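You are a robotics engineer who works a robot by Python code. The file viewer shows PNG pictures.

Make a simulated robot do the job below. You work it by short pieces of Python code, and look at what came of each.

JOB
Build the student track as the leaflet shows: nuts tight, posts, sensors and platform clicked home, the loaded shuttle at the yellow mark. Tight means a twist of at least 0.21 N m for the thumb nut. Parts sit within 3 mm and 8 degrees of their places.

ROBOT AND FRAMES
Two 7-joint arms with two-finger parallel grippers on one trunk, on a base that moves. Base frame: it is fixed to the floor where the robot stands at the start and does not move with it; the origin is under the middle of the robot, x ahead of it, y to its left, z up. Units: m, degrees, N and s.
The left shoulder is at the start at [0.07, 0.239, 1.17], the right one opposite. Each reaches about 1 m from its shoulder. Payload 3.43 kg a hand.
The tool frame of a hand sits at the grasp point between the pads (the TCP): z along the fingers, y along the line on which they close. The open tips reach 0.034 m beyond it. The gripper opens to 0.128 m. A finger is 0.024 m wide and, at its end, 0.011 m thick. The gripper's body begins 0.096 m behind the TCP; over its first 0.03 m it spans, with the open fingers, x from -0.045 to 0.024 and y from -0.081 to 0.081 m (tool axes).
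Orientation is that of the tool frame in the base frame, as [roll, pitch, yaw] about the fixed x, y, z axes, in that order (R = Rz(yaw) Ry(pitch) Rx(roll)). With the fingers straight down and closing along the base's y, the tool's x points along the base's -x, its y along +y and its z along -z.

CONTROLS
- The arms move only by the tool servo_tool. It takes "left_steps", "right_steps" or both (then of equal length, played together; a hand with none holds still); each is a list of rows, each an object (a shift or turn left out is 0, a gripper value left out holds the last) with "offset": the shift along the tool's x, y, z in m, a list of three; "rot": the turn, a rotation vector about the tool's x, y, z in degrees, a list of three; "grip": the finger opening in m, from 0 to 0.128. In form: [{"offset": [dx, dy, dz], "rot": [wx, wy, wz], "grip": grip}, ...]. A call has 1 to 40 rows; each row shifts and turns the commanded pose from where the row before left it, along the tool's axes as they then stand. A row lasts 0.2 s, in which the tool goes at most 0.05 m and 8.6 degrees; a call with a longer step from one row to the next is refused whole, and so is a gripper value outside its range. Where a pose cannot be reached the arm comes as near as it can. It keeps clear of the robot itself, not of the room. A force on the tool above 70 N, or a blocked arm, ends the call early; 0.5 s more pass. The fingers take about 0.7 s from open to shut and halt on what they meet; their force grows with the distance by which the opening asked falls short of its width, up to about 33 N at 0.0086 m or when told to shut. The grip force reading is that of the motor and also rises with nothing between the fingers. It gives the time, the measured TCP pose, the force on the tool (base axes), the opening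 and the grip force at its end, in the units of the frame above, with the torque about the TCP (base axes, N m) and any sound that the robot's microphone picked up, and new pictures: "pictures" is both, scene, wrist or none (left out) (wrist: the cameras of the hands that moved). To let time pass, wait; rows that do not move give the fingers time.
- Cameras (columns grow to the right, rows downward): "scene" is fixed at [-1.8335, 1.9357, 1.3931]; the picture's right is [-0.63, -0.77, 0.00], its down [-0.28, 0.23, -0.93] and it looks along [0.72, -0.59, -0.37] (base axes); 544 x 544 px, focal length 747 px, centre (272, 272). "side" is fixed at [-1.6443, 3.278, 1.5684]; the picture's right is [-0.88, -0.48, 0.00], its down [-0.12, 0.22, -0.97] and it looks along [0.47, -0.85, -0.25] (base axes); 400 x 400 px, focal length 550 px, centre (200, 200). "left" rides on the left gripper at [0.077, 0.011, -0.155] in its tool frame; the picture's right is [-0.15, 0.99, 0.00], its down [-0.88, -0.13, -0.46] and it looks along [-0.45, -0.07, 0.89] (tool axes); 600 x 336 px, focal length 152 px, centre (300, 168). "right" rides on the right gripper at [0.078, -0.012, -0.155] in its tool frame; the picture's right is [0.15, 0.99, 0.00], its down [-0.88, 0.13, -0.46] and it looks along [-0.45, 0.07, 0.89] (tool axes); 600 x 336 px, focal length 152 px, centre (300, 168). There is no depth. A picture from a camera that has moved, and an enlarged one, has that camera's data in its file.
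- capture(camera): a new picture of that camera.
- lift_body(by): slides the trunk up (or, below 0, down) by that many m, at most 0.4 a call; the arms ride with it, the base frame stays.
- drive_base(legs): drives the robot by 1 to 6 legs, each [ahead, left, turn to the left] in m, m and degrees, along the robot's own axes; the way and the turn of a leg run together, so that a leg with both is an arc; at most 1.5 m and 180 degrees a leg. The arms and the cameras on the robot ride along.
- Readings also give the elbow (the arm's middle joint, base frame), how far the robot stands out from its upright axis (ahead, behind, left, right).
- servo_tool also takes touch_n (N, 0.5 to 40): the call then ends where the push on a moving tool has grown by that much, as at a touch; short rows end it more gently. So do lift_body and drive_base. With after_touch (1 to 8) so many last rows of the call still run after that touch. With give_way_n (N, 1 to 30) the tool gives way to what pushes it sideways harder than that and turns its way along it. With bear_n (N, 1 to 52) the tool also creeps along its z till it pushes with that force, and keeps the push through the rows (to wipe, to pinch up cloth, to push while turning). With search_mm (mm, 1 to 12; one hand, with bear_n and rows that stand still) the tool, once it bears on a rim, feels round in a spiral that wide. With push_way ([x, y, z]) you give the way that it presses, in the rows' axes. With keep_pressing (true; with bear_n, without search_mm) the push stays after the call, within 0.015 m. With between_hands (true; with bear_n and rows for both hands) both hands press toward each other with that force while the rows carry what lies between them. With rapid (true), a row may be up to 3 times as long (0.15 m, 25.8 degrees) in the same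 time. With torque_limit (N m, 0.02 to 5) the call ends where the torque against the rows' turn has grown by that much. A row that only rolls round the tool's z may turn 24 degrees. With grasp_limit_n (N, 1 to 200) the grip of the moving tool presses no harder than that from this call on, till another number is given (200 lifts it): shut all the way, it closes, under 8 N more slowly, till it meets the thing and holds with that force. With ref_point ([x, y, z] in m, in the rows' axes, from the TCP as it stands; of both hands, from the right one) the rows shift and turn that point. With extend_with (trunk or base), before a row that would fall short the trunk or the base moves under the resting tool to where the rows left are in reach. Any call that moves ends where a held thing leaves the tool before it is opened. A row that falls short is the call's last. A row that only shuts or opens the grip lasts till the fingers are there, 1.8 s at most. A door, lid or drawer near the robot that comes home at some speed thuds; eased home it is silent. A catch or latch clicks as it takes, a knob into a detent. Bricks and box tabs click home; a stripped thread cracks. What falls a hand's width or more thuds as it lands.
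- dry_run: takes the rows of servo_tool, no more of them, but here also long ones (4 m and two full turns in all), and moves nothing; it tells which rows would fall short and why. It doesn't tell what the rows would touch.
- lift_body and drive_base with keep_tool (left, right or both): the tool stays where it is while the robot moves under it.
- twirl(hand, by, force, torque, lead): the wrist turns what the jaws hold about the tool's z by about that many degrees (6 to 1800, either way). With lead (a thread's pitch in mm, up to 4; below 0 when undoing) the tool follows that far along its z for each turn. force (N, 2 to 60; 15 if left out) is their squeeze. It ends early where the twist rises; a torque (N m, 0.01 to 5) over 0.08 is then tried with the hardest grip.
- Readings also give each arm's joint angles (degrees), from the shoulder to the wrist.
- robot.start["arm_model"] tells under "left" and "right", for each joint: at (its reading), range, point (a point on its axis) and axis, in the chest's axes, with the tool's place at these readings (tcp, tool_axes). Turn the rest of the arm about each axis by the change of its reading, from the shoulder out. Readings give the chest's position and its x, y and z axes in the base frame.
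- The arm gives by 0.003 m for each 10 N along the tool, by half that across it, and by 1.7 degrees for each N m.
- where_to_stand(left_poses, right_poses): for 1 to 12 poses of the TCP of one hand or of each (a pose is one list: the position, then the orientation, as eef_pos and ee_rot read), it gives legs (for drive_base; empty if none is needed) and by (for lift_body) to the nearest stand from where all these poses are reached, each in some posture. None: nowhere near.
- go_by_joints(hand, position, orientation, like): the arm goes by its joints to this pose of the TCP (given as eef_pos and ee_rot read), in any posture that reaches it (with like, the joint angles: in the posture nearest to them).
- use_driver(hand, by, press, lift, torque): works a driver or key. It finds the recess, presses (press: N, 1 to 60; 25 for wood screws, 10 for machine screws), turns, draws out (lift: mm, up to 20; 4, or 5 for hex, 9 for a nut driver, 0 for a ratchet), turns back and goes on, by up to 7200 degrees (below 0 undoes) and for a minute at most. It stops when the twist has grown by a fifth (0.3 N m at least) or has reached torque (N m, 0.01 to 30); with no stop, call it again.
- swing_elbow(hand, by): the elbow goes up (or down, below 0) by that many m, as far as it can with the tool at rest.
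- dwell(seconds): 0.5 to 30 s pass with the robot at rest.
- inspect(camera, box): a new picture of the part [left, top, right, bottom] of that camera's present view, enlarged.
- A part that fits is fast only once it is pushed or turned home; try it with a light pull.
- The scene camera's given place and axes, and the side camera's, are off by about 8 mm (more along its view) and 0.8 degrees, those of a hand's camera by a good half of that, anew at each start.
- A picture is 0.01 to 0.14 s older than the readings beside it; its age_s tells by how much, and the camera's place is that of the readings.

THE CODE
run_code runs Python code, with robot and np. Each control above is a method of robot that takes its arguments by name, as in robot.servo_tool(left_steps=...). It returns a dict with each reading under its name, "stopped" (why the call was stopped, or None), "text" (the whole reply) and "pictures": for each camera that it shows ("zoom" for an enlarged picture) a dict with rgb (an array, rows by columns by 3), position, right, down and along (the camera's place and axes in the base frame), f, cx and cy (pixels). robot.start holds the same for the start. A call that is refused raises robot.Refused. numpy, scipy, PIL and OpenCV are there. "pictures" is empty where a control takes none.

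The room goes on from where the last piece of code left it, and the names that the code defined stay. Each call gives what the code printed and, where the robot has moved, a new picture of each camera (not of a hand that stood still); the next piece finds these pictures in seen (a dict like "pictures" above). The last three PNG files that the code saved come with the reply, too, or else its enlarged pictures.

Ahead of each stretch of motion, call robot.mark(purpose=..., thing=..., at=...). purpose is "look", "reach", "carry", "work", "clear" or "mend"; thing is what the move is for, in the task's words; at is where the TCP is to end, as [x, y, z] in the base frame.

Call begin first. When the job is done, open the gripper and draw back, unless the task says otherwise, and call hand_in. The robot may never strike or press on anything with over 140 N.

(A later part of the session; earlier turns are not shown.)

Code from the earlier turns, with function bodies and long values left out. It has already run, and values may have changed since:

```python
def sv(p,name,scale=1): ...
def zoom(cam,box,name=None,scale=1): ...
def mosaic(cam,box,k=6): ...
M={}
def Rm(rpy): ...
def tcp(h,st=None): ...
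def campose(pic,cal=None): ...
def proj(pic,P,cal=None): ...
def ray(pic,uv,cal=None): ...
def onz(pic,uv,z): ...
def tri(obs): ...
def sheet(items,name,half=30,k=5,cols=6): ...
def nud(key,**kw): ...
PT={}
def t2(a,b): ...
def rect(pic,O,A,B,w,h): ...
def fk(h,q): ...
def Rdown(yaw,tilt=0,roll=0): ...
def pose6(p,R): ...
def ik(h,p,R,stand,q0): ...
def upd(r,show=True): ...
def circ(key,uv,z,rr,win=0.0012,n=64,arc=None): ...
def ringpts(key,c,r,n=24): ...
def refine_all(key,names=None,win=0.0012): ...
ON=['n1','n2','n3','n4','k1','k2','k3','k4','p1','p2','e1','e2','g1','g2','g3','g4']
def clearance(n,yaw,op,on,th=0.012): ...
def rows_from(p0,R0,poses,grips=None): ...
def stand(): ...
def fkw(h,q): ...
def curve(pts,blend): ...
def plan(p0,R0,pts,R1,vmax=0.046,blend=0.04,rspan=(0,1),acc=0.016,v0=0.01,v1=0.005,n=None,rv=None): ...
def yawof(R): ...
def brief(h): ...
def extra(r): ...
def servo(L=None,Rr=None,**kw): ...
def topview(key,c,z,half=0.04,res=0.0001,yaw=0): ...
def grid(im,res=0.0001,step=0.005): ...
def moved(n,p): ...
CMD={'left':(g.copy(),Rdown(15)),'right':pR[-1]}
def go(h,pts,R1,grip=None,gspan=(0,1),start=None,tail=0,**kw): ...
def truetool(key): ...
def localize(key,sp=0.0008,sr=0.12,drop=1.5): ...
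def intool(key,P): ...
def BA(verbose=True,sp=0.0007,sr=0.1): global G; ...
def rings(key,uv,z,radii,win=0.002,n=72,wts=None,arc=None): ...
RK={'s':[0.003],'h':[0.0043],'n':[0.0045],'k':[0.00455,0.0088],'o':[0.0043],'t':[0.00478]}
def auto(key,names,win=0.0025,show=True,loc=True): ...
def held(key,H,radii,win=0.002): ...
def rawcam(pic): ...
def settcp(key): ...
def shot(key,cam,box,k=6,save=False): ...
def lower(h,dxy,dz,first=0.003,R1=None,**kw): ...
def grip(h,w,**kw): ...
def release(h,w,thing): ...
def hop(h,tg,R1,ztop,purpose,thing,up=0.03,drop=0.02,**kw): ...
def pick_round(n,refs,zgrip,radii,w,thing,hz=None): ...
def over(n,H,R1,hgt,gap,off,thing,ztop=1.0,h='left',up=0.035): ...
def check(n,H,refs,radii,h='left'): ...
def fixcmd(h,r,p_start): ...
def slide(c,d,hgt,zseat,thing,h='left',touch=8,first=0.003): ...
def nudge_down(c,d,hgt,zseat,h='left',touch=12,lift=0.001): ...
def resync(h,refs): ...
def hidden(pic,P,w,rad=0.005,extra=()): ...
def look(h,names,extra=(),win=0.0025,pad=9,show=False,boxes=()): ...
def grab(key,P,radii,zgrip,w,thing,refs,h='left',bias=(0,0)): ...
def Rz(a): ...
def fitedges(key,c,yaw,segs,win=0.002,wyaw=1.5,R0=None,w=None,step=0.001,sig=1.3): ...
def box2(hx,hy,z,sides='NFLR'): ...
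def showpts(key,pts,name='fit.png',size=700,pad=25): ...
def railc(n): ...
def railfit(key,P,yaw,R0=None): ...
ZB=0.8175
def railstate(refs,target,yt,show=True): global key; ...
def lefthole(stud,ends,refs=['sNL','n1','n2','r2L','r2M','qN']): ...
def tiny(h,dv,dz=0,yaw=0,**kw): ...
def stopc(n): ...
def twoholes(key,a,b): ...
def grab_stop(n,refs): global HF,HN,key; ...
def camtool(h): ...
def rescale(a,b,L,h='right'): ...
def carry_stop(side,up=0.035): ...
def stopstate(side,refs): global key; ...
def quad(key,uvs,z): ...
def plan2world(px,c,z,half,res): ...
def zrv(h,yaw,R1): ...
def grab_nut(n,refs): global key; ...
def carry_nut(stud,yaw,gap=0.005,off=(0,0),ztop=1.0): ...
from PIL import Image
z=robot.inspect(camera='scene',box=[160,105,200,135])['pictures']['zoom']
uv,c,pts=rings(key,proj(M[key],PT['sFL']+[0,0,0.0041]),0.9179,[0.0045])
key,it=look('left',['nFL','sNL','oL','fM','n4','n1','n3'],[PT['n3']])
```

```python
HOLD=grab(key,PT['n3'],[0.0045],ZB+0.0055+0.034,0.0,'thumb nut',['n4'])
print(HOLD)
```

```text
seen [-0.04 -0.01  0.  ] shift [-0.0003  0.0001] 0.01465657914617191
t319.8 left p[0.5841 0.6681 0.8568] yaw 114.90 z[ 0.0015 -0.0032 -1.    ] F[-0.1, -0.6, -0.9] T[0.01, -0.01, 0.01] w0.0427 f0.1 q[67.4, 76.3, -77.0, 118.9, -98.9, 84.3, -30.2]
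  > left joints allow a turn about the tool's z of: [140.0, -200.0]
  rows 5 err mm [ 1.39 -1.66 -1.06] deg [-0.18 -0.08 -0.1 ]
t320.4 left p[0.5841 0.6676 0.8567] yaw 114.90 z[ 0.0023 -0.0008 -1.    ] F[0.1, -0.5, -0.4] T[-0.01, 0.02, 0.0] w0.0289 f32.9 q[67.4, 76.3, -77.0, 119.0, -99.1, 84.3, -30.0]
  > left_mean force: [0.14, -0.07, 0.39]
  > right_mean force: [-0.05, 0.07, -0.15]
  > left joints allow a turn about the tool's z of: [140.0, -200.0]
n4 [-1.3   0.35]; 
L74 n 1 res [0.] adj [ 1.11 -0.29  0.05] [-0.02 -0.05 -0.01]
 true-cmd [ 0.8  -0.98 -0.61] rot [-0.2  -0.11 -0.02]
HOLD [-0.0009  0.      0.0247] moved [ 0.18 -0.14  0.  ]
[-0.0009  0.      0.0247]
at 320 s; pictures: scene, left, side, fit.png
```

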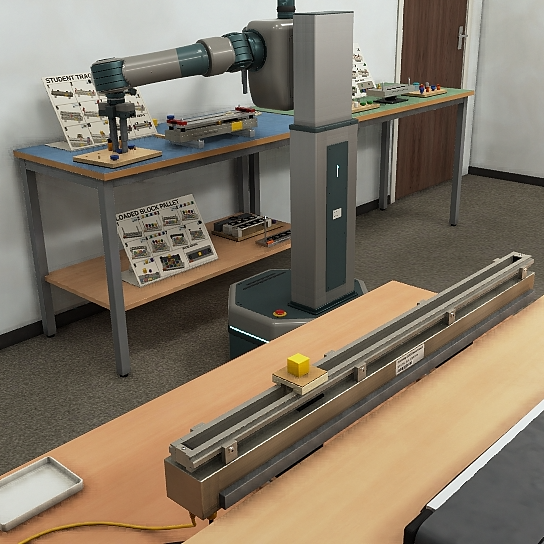

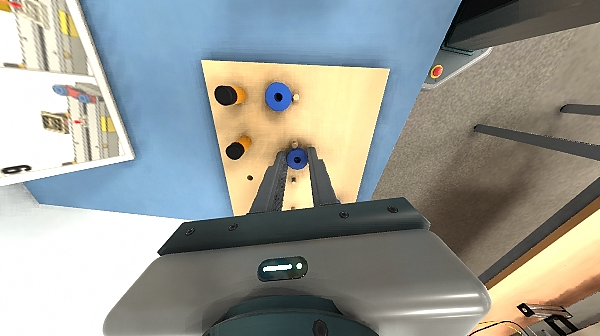

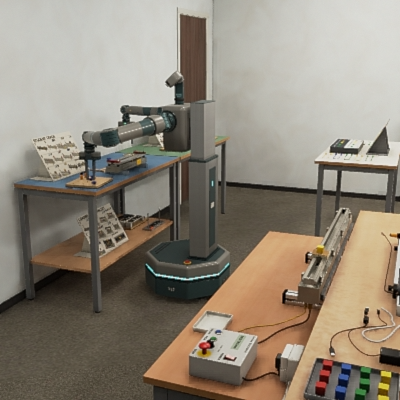

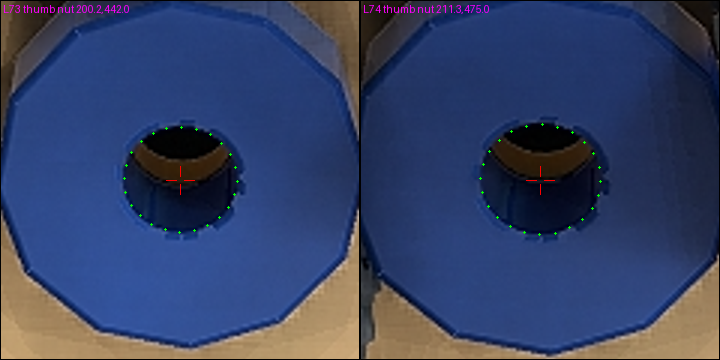

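```python
ON.remove('n3')
r=carry_nut('sNL',245,off=(0.0008,-0.0002))
c,d=check('sNL',HOLD,['nFL','sNR','sFR','oL','oR','fM','n4','n1'],[0.0045])
```

```text
t325.8 left p[0.5684 0.4079 0.9586] yaw -115.30 z[ 0.0056 -0.0046 -1.    ] F[0.0, -0.1, 0.0] T[0.02, 0.0, -0.02] w0.0289 f32.8 q[82.4, 45.4, -76.5, 137.6, -88.2, 99.0, 148.9]
  > left joints allow a turn about the tool's z of: [320.0, -20.0]
  rows 21 err mm [-0.41  0.63  0.15] deg [-0.26 -0.32 -0.3 ]
nFL [1.1  0.17]; oL [ 1.51 -0.3 ]; 
L75 n 2 res [0.1 0.2] adj [-0.52 -0.59 -0.7 ] [ 0.06  0.14 -0.03]
 true-cmd [ 0.67 -0.3  -0.27] rot [-0.08 -0.15 -0.2 ]
in tool [-0.0007 -0.0002  0.0247] to target mm [  0.21  -0.06 -19.74]
at 326 s; pictures: scene, left, side, fit.png
```

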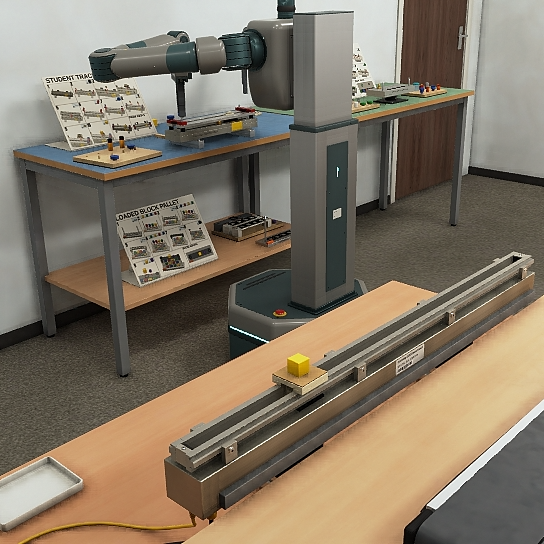

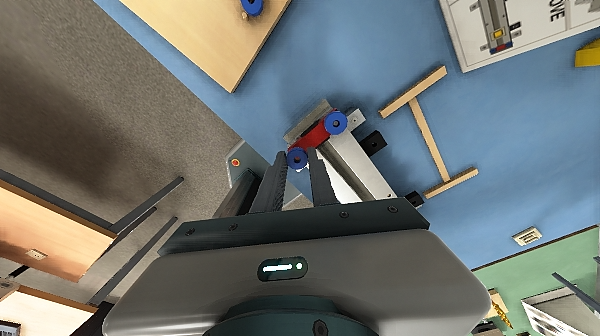

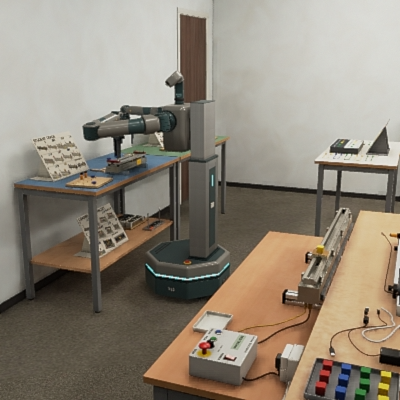

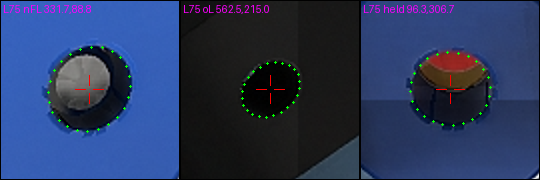

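```python
robot.mark(purpose='carry',thing='thumb nut',at=[float(x) for x in CMD['left'][0]+[d[0],d[1],-0.008]])
r=lower('left',d,0.008,first=0.002,touch_n=2.5,vmax=0.002); fixcmd('left',r,None)
c,d=check('sNL',HOLD,['nFL','oL','oR','fM','n4'],[0.0045])
```

```text
t327.2 left p[0.5703 0.4076 0.9505] yaw -115.30 z[ 0.0056 -0.0046 -1.    ] F[-0.9, -0.1, 0.2] T[-0.05, 0.01, 0.04] w0.0289 f33.0 q[81.4, 45.5, -77.1, 137.6, -89.6, 98.7, 148.6]
  > left joints allow a turn about the tool's z of: [320.0, -20.0]
  rows 5 err mm [1.27 0.39 0.05] deg [-0.26 -0.32 -0.3 ]
nFL [0.53 0.67]; oL [0.8  0.27]; 
L76 n 2 res [0.1 0.2] adj [-0.2  -1.01 -0.56] [ 0.05  0.08 -0.01]
 true-cmd [ 0.9  -0.24 -1.6 ] rot [-0.21 -0.19 -0.17]
in tool [-0.0005  0.0001  0.0247] to target mm [ -0.57  -0.14 -10.4 ]
at 327 s; pictures: scene, left, side, fit.png
```

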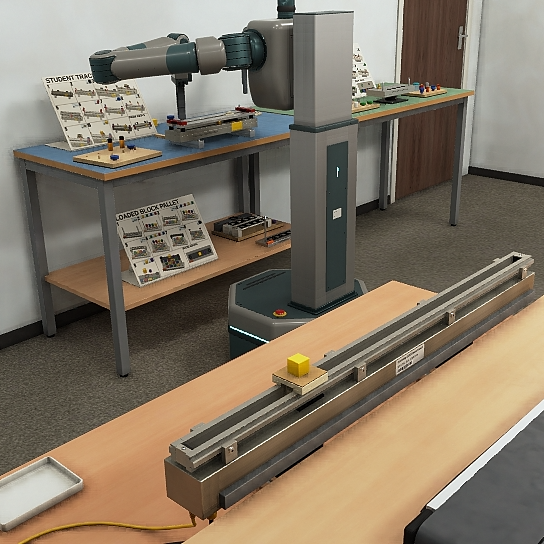

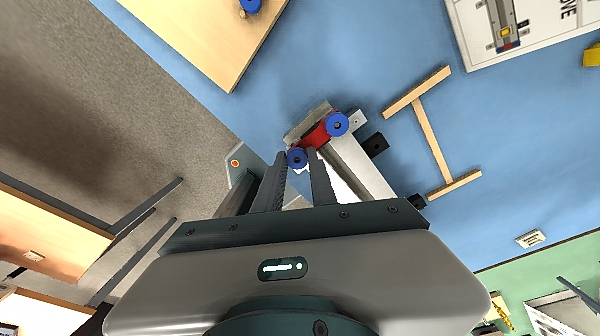

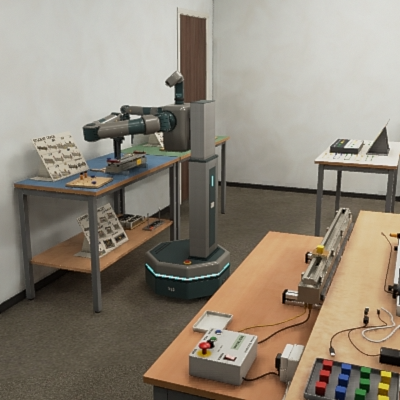

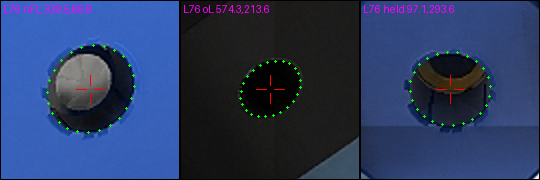

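```python
def startturn(H,total=295):
    robot.mark(purpose='work',thing='thumb nut',at=[float(x) for x in np.r_[tcp('left')[0][:2],0.9417]])
    mid=total-2*(8+16); n=int(np.ceil(mid/23)); seq=[8,16]+[mid/n]*n+[16,8]
    return servo([{}]*2+[{'rot':[0,0,float(a)]} for a in seq],None,bear_n=4,torque_limit=0.15,ref_point=[float(H[0]),float(H[1]),0])
r=startturn([-0.0006,0])
```

```text
t331.8 left p[0.5691 0.4062 0.9463] yaw -50.10 z[-0.0002 -0.0025 -1.    ] F[-0.5, 0.1, 1.9] T[-0.02, 0.01, 0.05] w0.0289 f33.2 q[77.2, 44.6, -72.7, 137.5, -90.4, 102.1, -146.1]
  > left joints allow a turn about the tool's z of: [20.0, -320.0]
at 332 s; pictures: scene, left, side
```

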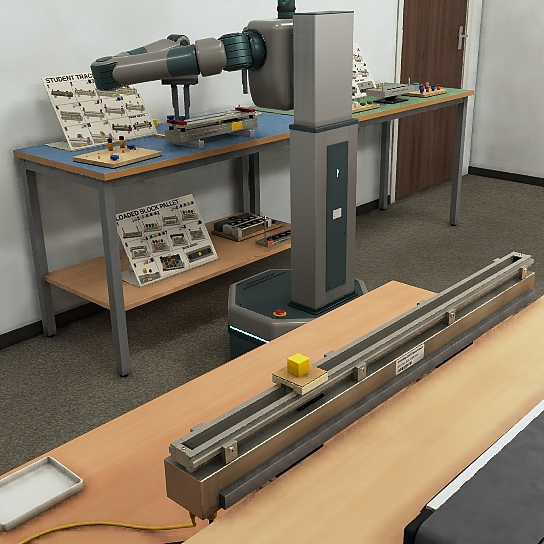

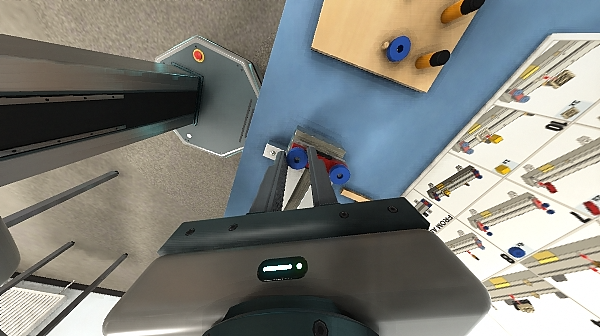

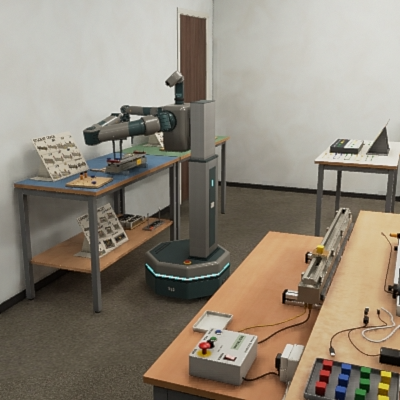

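```python
def rundown(nmax=2):
    tot=0
    for i in range(nmax):
        r=upd(robot.twirl(hand='left',by=1500 if i==0 else 900,lead=1.25,torque=0.30,force=15),False); brief('left')
        tot+=r['fingers rolled']; print('rolled',r['fingers rolled'],'strokes',r['strokes'],'stopped',r['stopped'],[l for l in r['text'].split('\n') if 'heard' in l or 'sound' in l])
        if r['stopped']: break
    return r
r=rundown()
z=robot.inspect(camera='scene',box=[160,105,200,135])['pictures']['zoom']
Image.fromarray(z['rgb']).save('a.png')
```

```text
t400.4 left p[0.5693 0.4057 0.9433] yaw -49.90 z[-0.0013 -0.0011 -1.    ] F[-0.1, 0.5, -0.1] T[0.0, 0.02, -0.03] w0.045 f0.2 q[68.4, 41.8, -61.9, 137.4, -91.6, 110.5, -146.1]
rolled 1080.0 strokes 7 stopped None []
t440.9 left p[0.5701 0.4048 0.9422] yaw 92.30 z[-0.0036  0.0016 -1.    ] F[-0.5, -0.5, -0.3] T[0.03, 0.0, 0.02] w0.0453 f0.0 q[65.1, 40.3, -57.9, 137.3, -92.1, 113.9, -4.0]
rolled 182.0 strokes 5 stopped the twist at the wrist rose to the torque asked for []
at 441 s; pictures: scene, left, side, a.png
```

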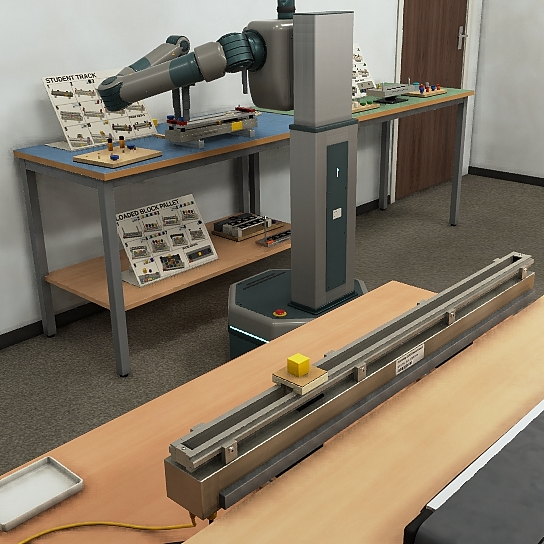

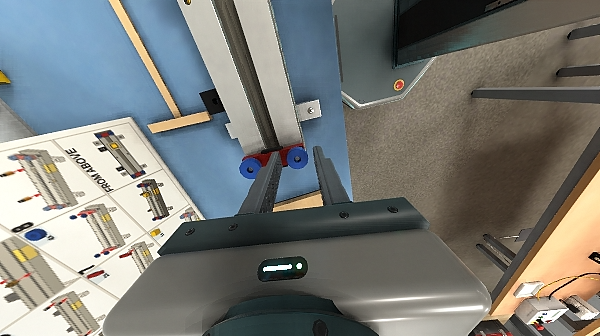

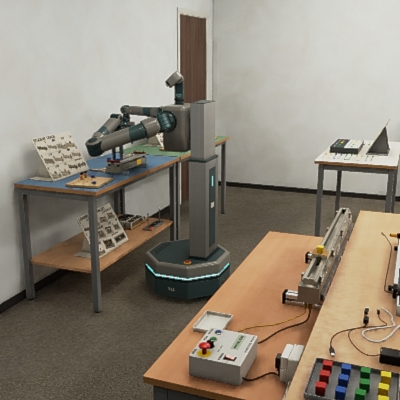

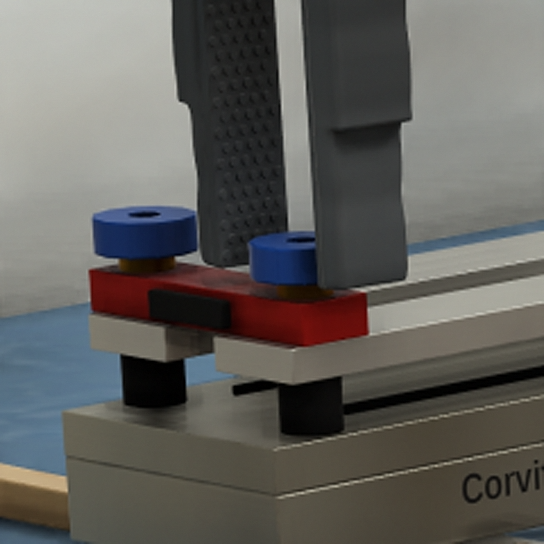

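```python
CMD['left']=tcp('left')
key,it=look('left',['nFL','sNR','sFR','oL','oR','fM'],[PT['sNL']])
uv,c,pts=rings(key,proj(M[key],PT['sNL']+[0,0,0.0041]),0.9179,[0.0045]); print(c,c-PT['sNL'])
PT['nNL']=np.r_[(c[:2]+PT['sNL'][:2])/2,0.9179]
CMD['left']=truetool(key); print(CMD['left'][0],yawof(CMD['left'][1]))
r=hop('left',PT['n4']+[0,0,0.040],Rdown(195),0.985,'reach','thumb nut',up=0.022,drop=0.02)
key,it=look('left',['nFL','nNL','oL','fM','n4','n1'],[PT['n4']])
sheet(it,'fit.png',half=45,k=2,cols=9)
```

```text
nFL [-1.01 -0.19]; oL [-0.48 -0.01]; 
L77 n 2 res [0.2 0.2] adj [0.72 0.17 0.07] [ 0.07  0.04 -0.21]
 true-cmd [-0.2   1.41  0.92] rot [-0.03  0.1  -0.15]
[0.5694 0.4065 0.9179] [0.0001 0.0002 0.0042]
[0.5699 0.4062 0.9431] 92.14715387288834
t444.7 left p[0.624  0.6024 0.8713] yaw -164.90 z[ 0.0051  0.0014 -1.    ] F[0.3, 0.8, -0.2] T[0.0, -0.01, -0.02] w0.0453 f0.0 q[71.2, 66.5, -77.0, 119.3, -98.9, 89.4, 59.6]
  > left joints allow a turn about the tool's z of: [230.0, -110.0]
  rows 17 err mm [-0.89  0.74 -1.18] deg [ 0.08 -0.29  0.1 ]
nFL [0.34 0.67]; oL [-0.12 -0.66]; n4 [-0.22 -1.21]; n1 [-0.18 -1.36]; 
drop [('nFL', 4.1)]
L78 n 3 res [0.  0.1 0. ] adj [0.23 1.19 0.28] [-0.01 -0.02 -0.03]
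 true-cmd [-0.22  1.4  -0.95] rot [-0.06 -0.35  0.24]
at 445 s; pictures: scene, left, side, fit.png
```

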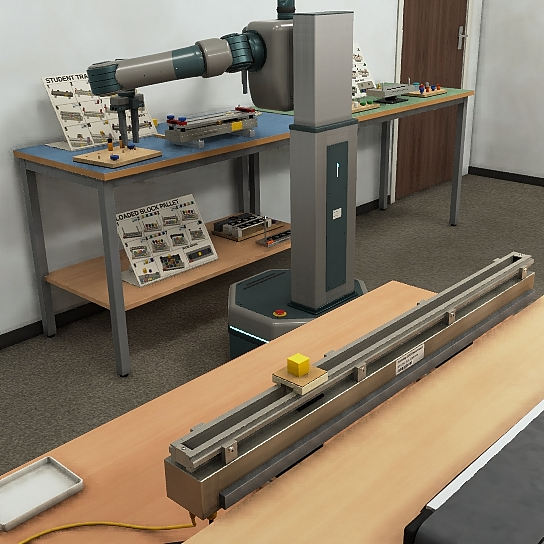

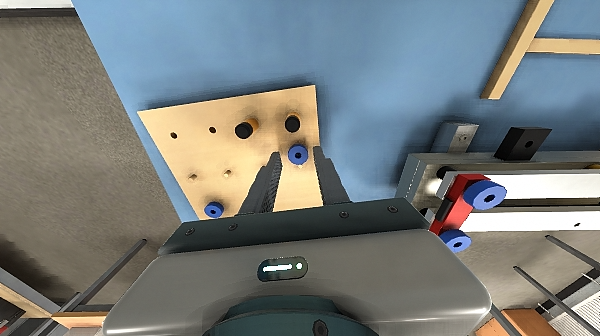

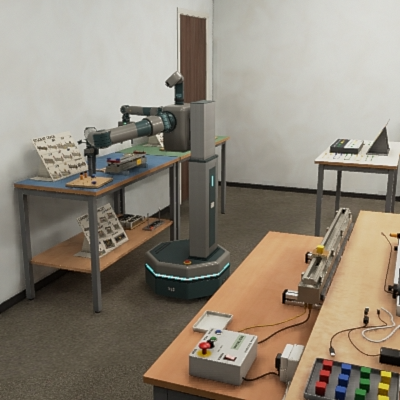

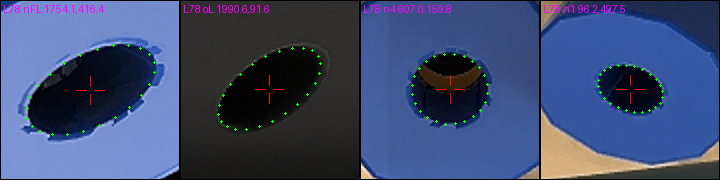

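```python
for z in (0.9179,0.9174,0.9169,0.9164):
    print(z,[np.round((rings(k,proj(M[k],np.r_[PT['sFL'][:2],z]),z,[0.0045])[1]-PT['sFL'])[:2]*1000,2) for k in ('L72','L75','L77','L78')])
HOLD=grab(key,PT['n4'],[0.0045],ZB+0.0055+0.034,0.0,'thumb nut',['n1','oL'])
```

```text
0.9179 [array([ 0.24, -0.4 ]), array([ 0.13, -0.18]), array([ 0.07, -0.2 ]), array([0.46, 1.19])]
0.9174 [array([ 0.11, -0.23]), array([ 0.18, -0.33]), array([0.28, 0.06]), array([0.26, 0.22])]
0.9169 [array([-0.09,  0.03]), array([ 0.2 , -0.47]), array([0.49, 0.31]), array([-0.11, -0.55])]
0.9164 [array([-0.21,  0.2 ]), array([ 0.25, -0.59]), array([0.71, 0.57]), array([-0.4 , -1.44])]
seen [-0.02 -0.02  0.  ] shift [ 0.     -0.0014] 0.014523460011385714
t446.3 left p[0.6245 0.5992 0.857 ] yaw -164.90 z[ 0.006 -0.002 -1.   ] F[0.1, 0.6, -0.2] T[-0.02, 0.02, -0.01] w0.0453 f0.0 q[69.7, 66.0, -77.5, 119.1, -100.5, 88.1, 59.9]
  > left joints allow a turn about the tool's z of: [230.0, -110.0]
  rows 5 err mm [-0.44 -1.07 -0.95] deg [-0.12 -0.34  0.1 ]
t446.8 left p[0.6247 0.5988 0.8573] yaw -164.80 z[ 0.0043 -0.0025 -1.    ] F[0.2, 0.6, 0.0] T[0.04, 0.01, 0.01] w0.0277 f33.1 q[69.7, 66.1, -77.5, 119.0, -100.4, 88.1, 59.8]
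  > left_mean force: [0.08, -0.12, -0.13]
  > right_mean force: [0.08, 0.04, 0.17]
  > left joints allow a turn about the tool's z of: [230.0, -110.0]
oL [-0.22 -1.87]; 
L79 n 1 res [0.] adj [ 0.05  0.24 -0.48] [ 0.07 -0.01  0.  ]
 true-cmd [-0.5   0.34 -1.02] rot [-0.04 -0.37  0.13]
HOLD [-0.0003  0.      0.0245] moved [-0.55 -1.15  0.  ]
at 447 s; pictures: scene, left, side, fit.png
```

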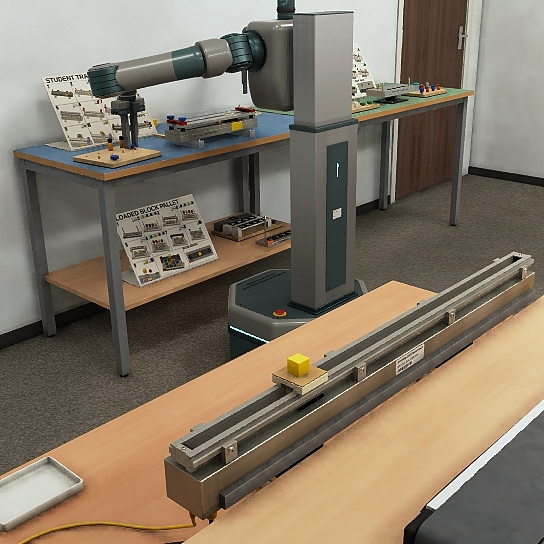

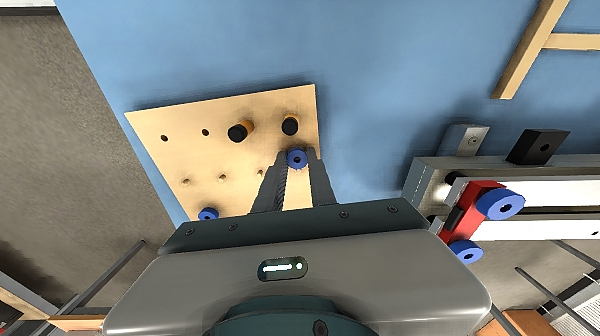

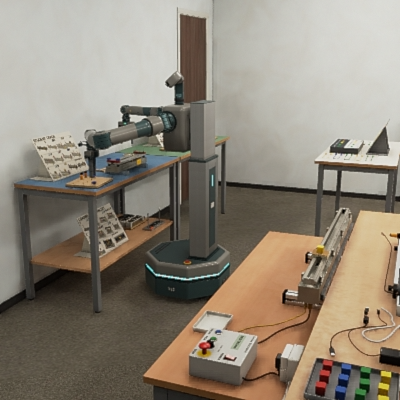

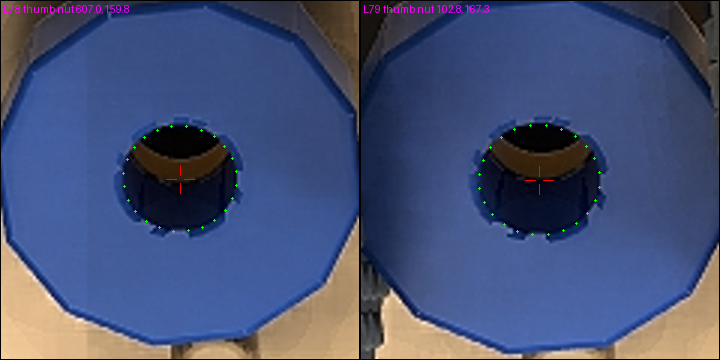

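```python
PT['nFL']=np.r_[PT['sFL'][:2]+[0.0002,-0.0002],0.9172]; PT['nNL']=np.r_[PT['sNL'][:2]+[0.0001,0.0002],0.9172]
ON.remove('n4')
r=carry_nut('sFR',240,off=(0.0,0.0003))
c,d=check('sFR',HOLD,['nFL','nNL','sNR','oL','oR','fM'],[0.0045])
```

```text
t451.1 left p[0.6896 0.0479 0.9596] yaw -120.10 z[ 0.0052 -0.005  -1.    ] F[0.4, 1.1, -0.1] T[-0.01, 0.01, 0.0] w0.0277 f33.1 q[88.8, -6.8, -84.9, 90.1, -91.7, 94.9, 149.3]
  > left joints allow a turn about the tool's z of: [320.0, -20.0]
  rows 18 err mm [ 3.61 -0.56  1.4 ] deg [-0.29 -0.3  -0.1 ]
oR [ 0.14 -0.03]; fM [0.6  0.25]; 
L80 n 2 res [0.2 0.1] adj [-0.12  0.07 -0.1 ] [ 0.03 -0.02  0.27]
 true-cmd [ 2.24 -0.62  1.54] rot [-0.18 -0.3   0.3 ]
in tool [-0.0002 -0.      0.0245] to target mm [ -2.35   0.94 -21.54]
at 451 s; pictures: scene, left, side, fit.png
```

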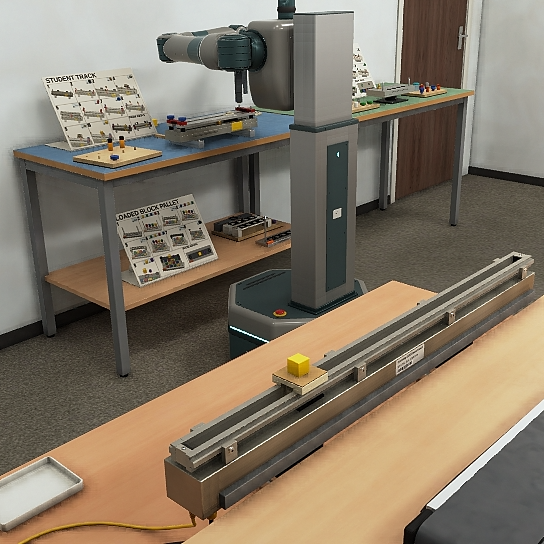

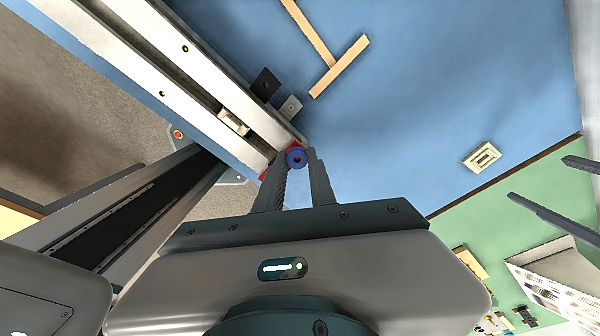

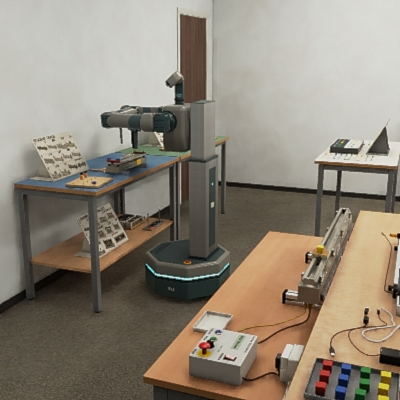

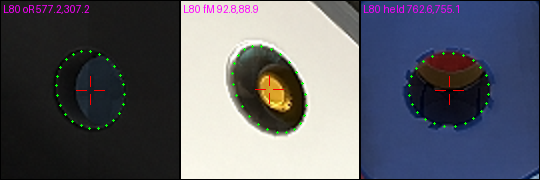

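```python
robot.mark(purpose='carry',thing='thumb nut',at=[float(x) for x in CMD['left'][0]+[d[0],d[1],-0.0095]])
r=lower('left',d*0.9,0.0095,first=0.003,touch_n=2.5,vmax=0.002); fixcmd('left',r,None)
c,d=check('sFR',HOLD,['nFL','nNL','sNR','oL','oR','fM'],[0.0045])
```

```text
t452.8 left p[0.6842 0.0487 0.9515] yaw -119.90 z[ 0.0052 -0.005  -1.    ] F[0.7, 0.2, 0.0] T[-0.01, 0.0, 0.03] w0.0277 f33.2 q[88.3, -6.6, -85.3, 90.9, -92.1, 94.5, 149.8]
  > left joints allow a turn about the tool's z of: [320.0, -20.0]
  > stopped in row 6 (left hand): the force on the tool changed by as much as was asked; the commanded pose now lies on the row's line, as far along as the tool got
  STOPPED stopped in row 6 (left hand): the force on the tool changed by as much as was asked; the commanded pose now lies on the row's line, as far along as the tool got
  rows 6 err mm [ 0.33 -0.6   2.8 ] deg [-0.29 -0.3   0.1 ]
oR [ 0.64 -0.65]; fM [ 1.31 -0.71]; 
L81 n 2 res [0.2 0.2] adj [-0.37  0.33  0.62] [0.08 0.01 0.28]
 true-cmd [ 1.03 -0.27  2.12] rot [-0.24 -0.3   0.34]
in tool [-0.0002 -0.      0.0245] to target mm [  0.96  -0.23 -15.42]
at 453 s; pictures: scene, left, side, fit.png
```

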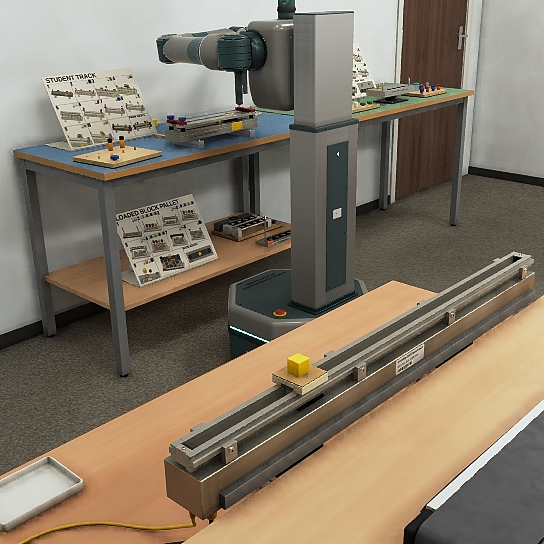

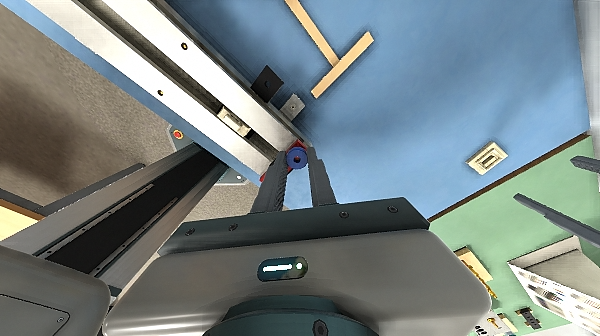

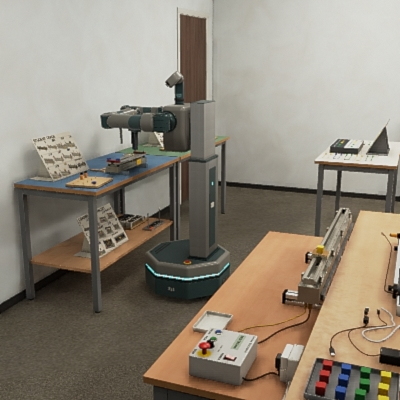

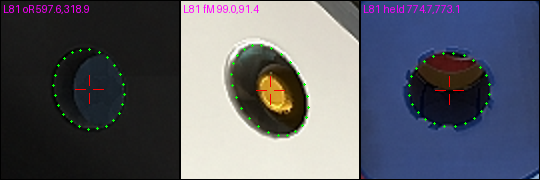

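```python
r=lower('left',d*0.7,0.004,first=0.0005,touch_n=2.5,vmax=0.0015); fixcmd('left',r,None)
c,d=check('sFR',HOLD,['nFL','nNL','sNR','oL','oR','fM'],[0.0045])
```

```text
t454.0 left p[0.6852 0.0475 0.9503] yaw -119.90 z[ 0.0067 -0.0059 -1.    ] F[1.6, -1.0, -1.3] T[-0.03, -0.04, -0.01] w0.027 f32.9 q[88.2, -6.5, -85.4, 91.0, -92.3, 94.4, 149.9]
  > left joints allow a turn about the tool's z of: [320.0, -20.0]
  > stopped in row 3 (left hand): the force on the tool changed by as much as was asked; the commanded pose now lies on the row's line, as far along as the tool got
  STOPPED stopped in row 3 (left hand): the force on the tool changed by as much as was asked; the commanded pose now lies on the row's line, as far along as the tool got
  rows 3 err mm [ 0.65 -1.64  2.8 ] deg [-0.34 -0.38  0.1 ]
oR [-0.68 -1.55]; fM [ 0.03 -1.88]; 
L82 n 2 res [0.2 0.2] adj [0.55 0.73 1.09] [ 0.17 -0.07  0.17]
 true-cmd [ 0.63 -0.34  1.23] rot [-0.12 -0.45  0.28]
in tool [-0.      0.      0.0245] to target mm [  0.51  -0.24 -13.34]
at 454 s; pictures: scene, side, fit.png
```

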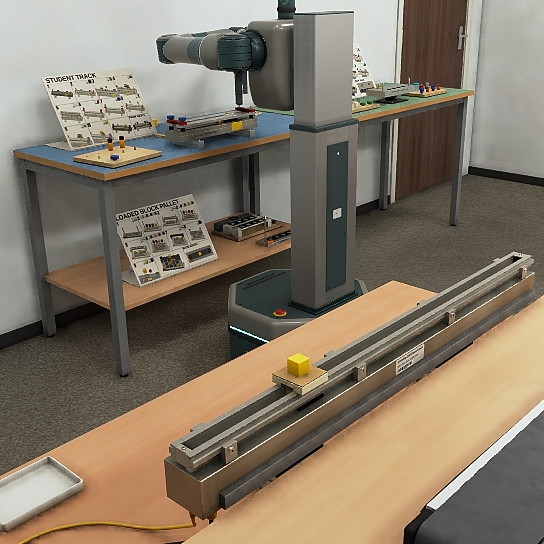

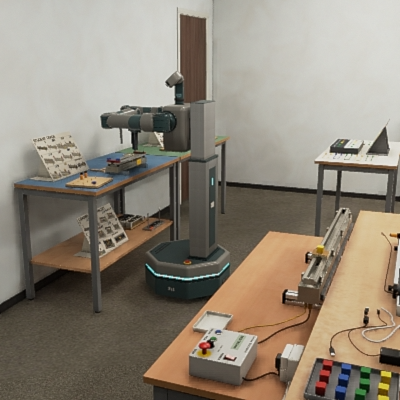

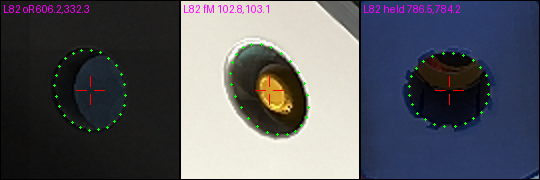

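```python
def startturn(H,total=295,dxy=(0,0)):
    robot.mark(purpose='work',thing='thumb nut',at=[float(x) for x in np.r_[tcp('left')[0][:2],0.9417]])
    mid=total-2*(8+16); n=int(np.ceil(mid/23)); seq=[8,16]+[mid/n]*n+[16,8]
    o=tcp('left')[1].T@np.r_[dxy[0],dxy[1],0]
    return servo([{'offset':[float(o[0]),float(o[1]),0]},{},{}]+[{'rot':[0,0,float(a)]} for a in seq],None,bear_n=4,torque_limit=0.15,ref_point=[float(H[0]),float(H[1]),0])
r=startturn([-0.0001,0],dxy=(0.0004,-0.00025))
```

```text
t458.9 left p[0.6855 0.0485 0.9455] yaw -54.60 z[ 0.0006 -0.0039 -1.    ] F[1.5, -1.4, 4.5] T[-0.15, 0.17, 0.01] w0.0271 f32.9 q[90.1, -6.6, -88.5, 90.3, -90.1, 91.3, -145.3]
  > left joints allow a turn about the tool's z of: [20.0, -320.0]
at 459 s; pictures: scene, left, side
```

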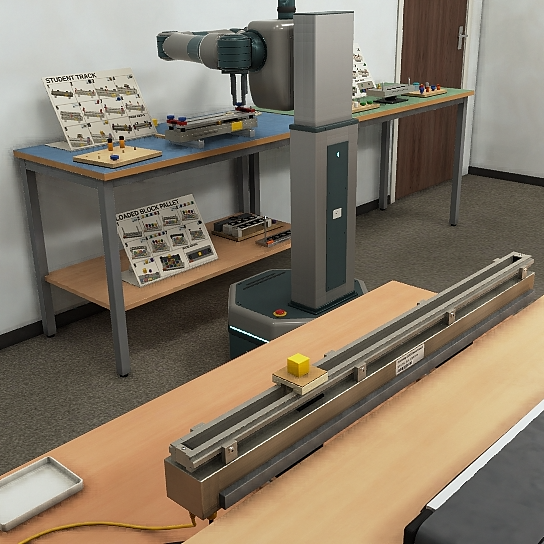

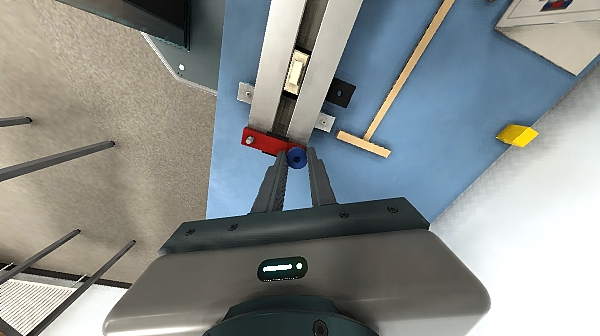

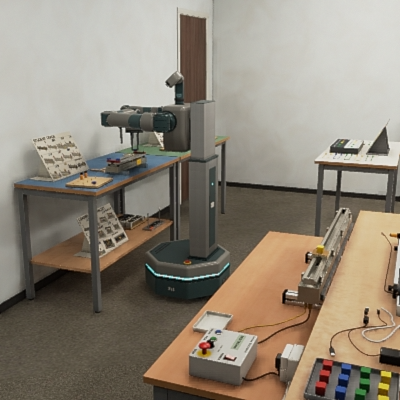

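```python
key,it=look('left',['sNR','oR','fM'],[[1.07,0.22,0.80],[1.10,0.26,0.83],[1.05,0.19,0.83]],pad=15); M['Lcube2']=M[key]
r=rundown()
z=robot.inspect(camera='scene',box=[220,95,270,135])['pictures']['zoom']
Image.fromarray(z['rgb']).save('a.png')
```

```text
sNR [-0.35  0.2 ]; oR [-0.4  0.1]; 
L83 n 2 res [0. 0.] adj [ 0.27 -0.1   0.15] [-0.01 -0.02  0.02]
 true-cmd [ 1.29 -0.83 -5.15] rot [-0.07  0.12 65.32]
t525.1 left p[0.6852 0.048  0.9408] yaw -55.60 z[-0.0164 -0.007  -0.9998] F[-0.6, 0.5, 0.9] T[-0.02, 0.01, -0.01] w0.0422 f0.0 q[90.7, -6.4, -89.9, 89.9, -88.7, 89.4, -146.8]
rolled 1080.0 strokes 7 stopped None []
t547.8 left p[0.6848 0.0475 0.9407] yaw 26.80 z[-0.014  -0.011  -0.9998] F[-0.8, 0.2, 1.2] T[0.01, -0.04, -0.02] w0.0425 f0.1 q[91.2, -6.3, -90.5, 90.2, -88.3, 88.5, -64.2]
rolled 113.0 strokes 3 stopped the twist at the wrist rose to the torque asked for []
at 548 s; pictures: scene, left, side, a.png
```

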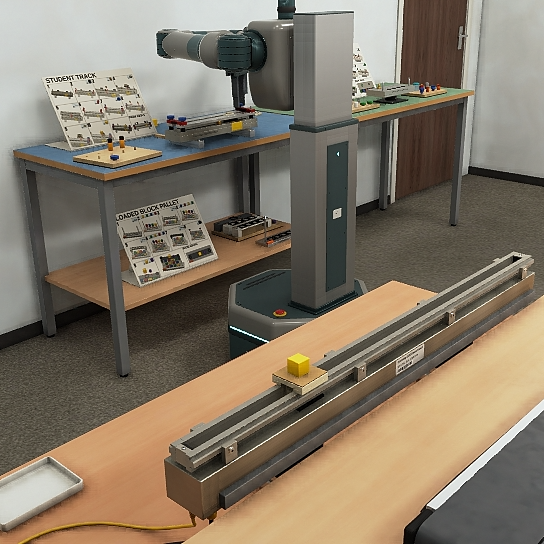

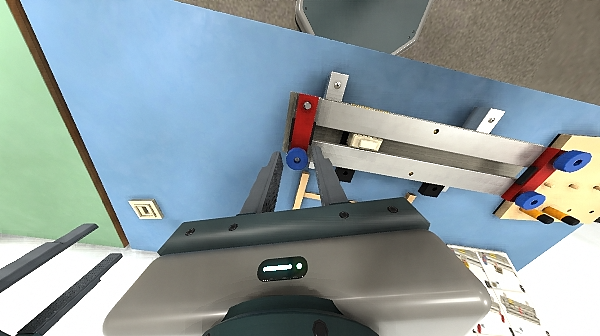

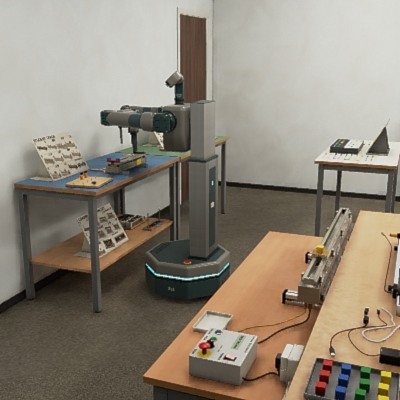

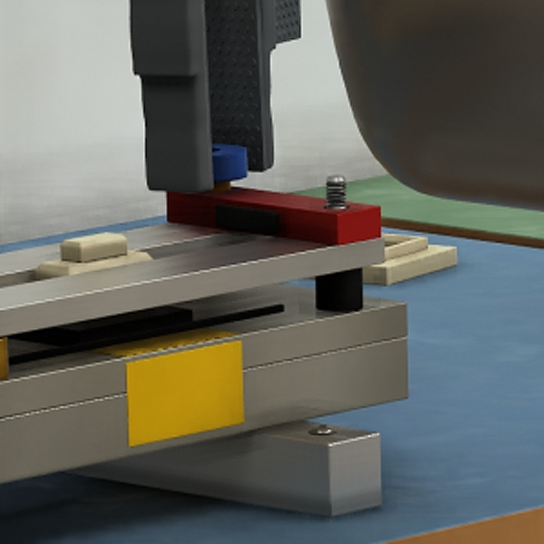

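```python
CMD['left']=tcp('left')
key,it=look('left',['sNR','oL','oR','fM','nFL','nNL'],[PT['sFR']])
uv,c,pts=rings(key,proj(M[key],PT['sFR']+[0,0,0.0034]),0.9172,[0.0045]); print(c,c-PT['sFR'])
PT['nFR']=np.r_[(c[:2]+PT['sFR'][:2])/2,0.9172]
CMD['left']=truetool(key); print(CMD['left'][0],yawof(CMD['left'][1]))
sheet(it+[(key,uv,'nut',pts)],'a.png',half=45,k=2,cols=9)
r=hop('left',PT['n1']+[0,0,0.040],Rdown(140),0.985,'reach','thumb nut',up=0.022,drop=0.02)
key,it=look('left',['nFL','nNL','oL','fM','n1'],[PT['n1']])
sheet(it,'fit.png',half=45,k=2,cols=9)
```

```text
sNR [0.82 1.06]; oR [0.93 1.39]; fM [1.25 1.04]; nFL [0.56 1.75]; nNL [0.53 1.49]; 
drop [('fM', 2.2)]
L84 n 4 res [0.1 0.3 0.1 0.1] adj [-0.5  -0.95 -0.05] [-0.03  0.09 -0.04]
 true-cmd [0.84 1.04 0.14] rot [-0.19  0.11  0.04]
[0.6861 0.0486 0.9172] [0.0002 0.0001 0.0035]
[0.6856 0.0485 0.9408] 26.834844049996406
t552.9 left p[0.5039 0.7375 0.8753] yaw 139.90 z[-0.0002  0.0025 -1.    ] F[1.0, 0.2, 0.1] T[0.01, 0.0, 0.02] w0.0425 f0.2 q[82.0, 91.0, -92.5, 122.1, -95.9, 80.9, -16.1]
  > left joints allow a turn about the tool's z of: [150.0, -180.0]
  rows 21 err mm [0.91 1.17 2.74] deg [ 0.14  0.01 -0.1 ]
n1 [-0.77  0.13]; 
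L85 n 1 res [0.] adj [ 0.55 -0.05 -0.14] [-0.01 -0.04 -0.01]
 true-cmd [1.66 2.   3.44] rot [ 0.27 -0.16 -0.14]
at 553 s; pictures: scene, left, side, a.png, fit.png
```

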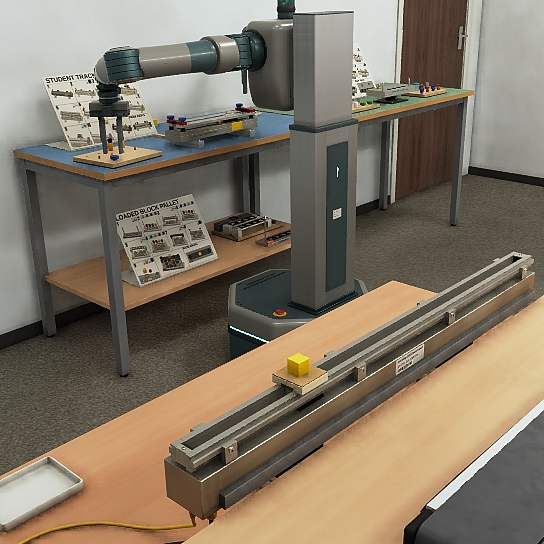

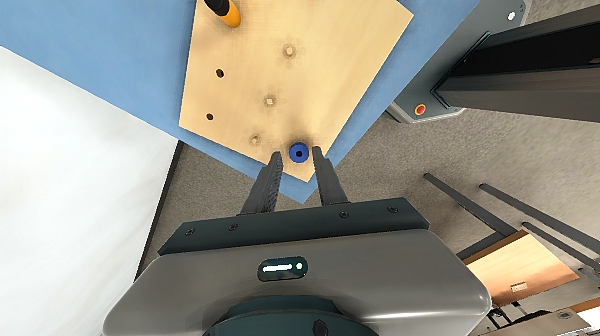

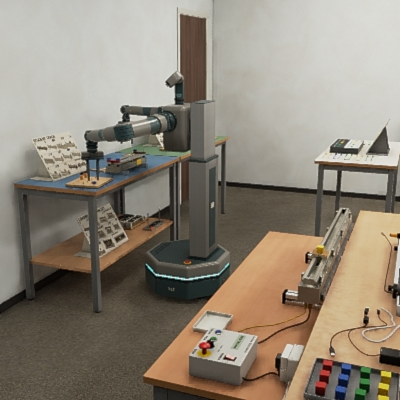

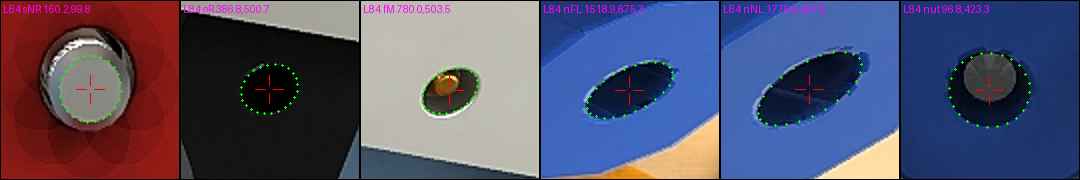

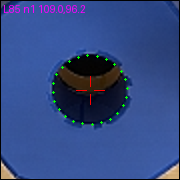

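```python
HOLD=grab(key,PT['n1'],[0.0045],ZB+0.0055+0.034,0.0,'thumb nut',[])
```

```text
seen [-0.   -0.01  0.  ] shift [-0.0017 -0.0021] 0.018998623698283756
t554.5 left p[0.5033 0.7355 0.8547] yaw 139.90 z[-0.0002  0.0025 -1.    ] F[-0.1, 0.2, -0.1] T[0.05, -0.03, 0.0] w0.0425 f0.1 q[79.9, 90.4, -93.8, 122.0, -97.8, 78.1, -15.2]
  > left joints allow a turn about the tool's z of: [150.0, -180.0]
  rows 6 err mm [2.04 1.31 1.14] deg [ 0.14  0.01 -0.1 ]
t555.0 left p[0.5028 0.7358 0.8546] yaw 139.80 z[-0.0013  0.0011 -1.    ] F[-0.6, -0.2, 0.0] T[-0.03, 0.01, 0.04] w0.0278 f33.3 q[79.9, 90.5, -93.8, 122.0, -97.7, 78.1, -15.3]
  > left_mean force: [0.23, -0.48, -0.16]
  > right_mean force: [0.07, -0.05, 0.44]
  > left joints allow a turn about the tool's z of: [150.0, -180.0]

 true-cmd [1.97 0.62 3.24] rot [ 0.12 -0.13  0.06]
HOLD [-0.0015  0.      0.0242] moved [-0.87 -0.49  0.  ]
at 555 s; pictures: scene, left, side, fit.png
```

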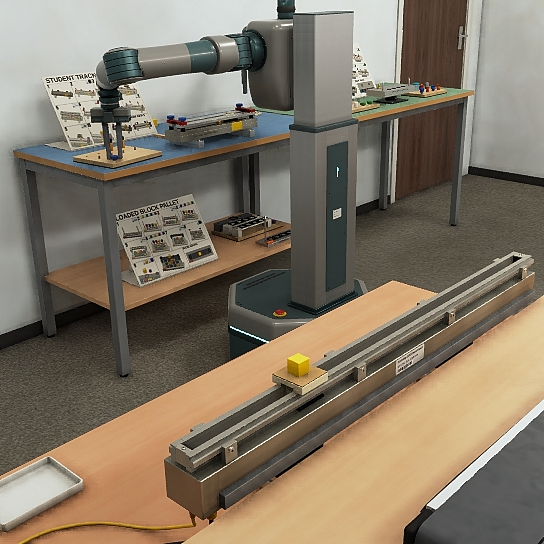

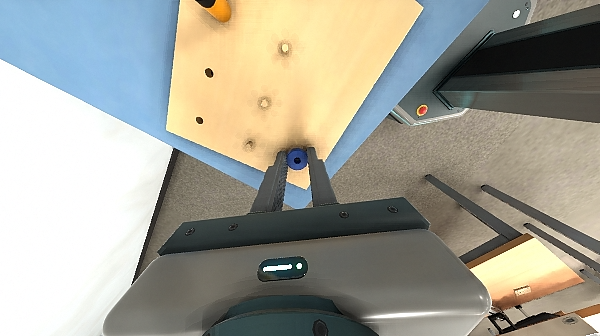

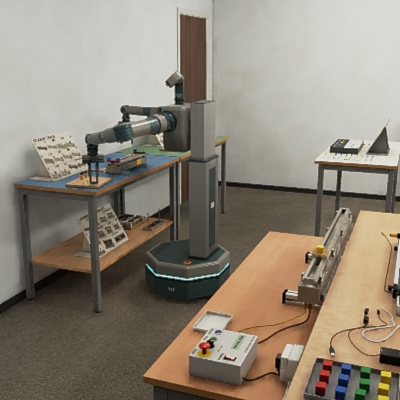

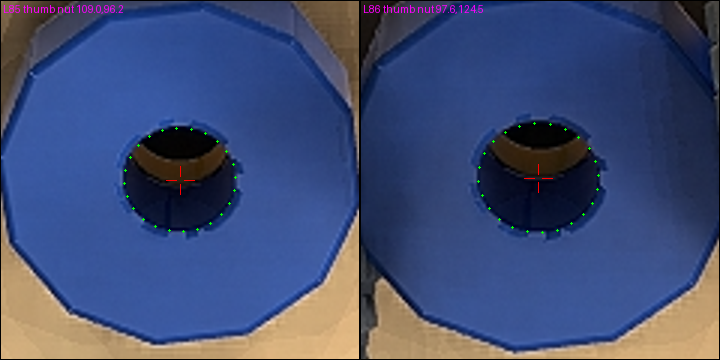

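```python
ON.remove('n1')
r=carry_nut('sNR',230,off=(0.0,0.0))
c,d=check('sNR',HOLD,['nFL','nNL','nFR','oL','oR','fM'],[0.0045])
```

```text
t560.2 left p[0.6212 0.0387 0.9576] yaw -130.10 z[ 0.0007  0.0063 -1.    ] F[-0.6, 0.1, -0.5] T[-0.03, 0.0, -0.05] w0.0278 f32.9 q[99.1, -8.1, -94.8, 99.8, -82.4, 82.9, 149.4]
  > left joints allow a turn about the tool's z of: [320.0, -20.0]
  rows 21 err mm [ 1.83 -1.95 -0.35] deg [ 0.36 -0.04 -0.1 ]
nFR [0.72 0.13]; oR [0.65 0.01]; fM [ 1.46 -0.17]; 
L87 n 3 res [0.2 1.4 0.3] adj [-1.27 -0.04  0.53] [ 0.   -0.12  0.22]
 true-cmd [ 2.66 -0.42 -0.01] rot [ 0.37 -0.15  0.23]
in tool [-0.0013  0.      0.0242] to target mm [ -2.85   0.15 -19.98]
at 560 s; pictures: scene, left, side, fit.png
```

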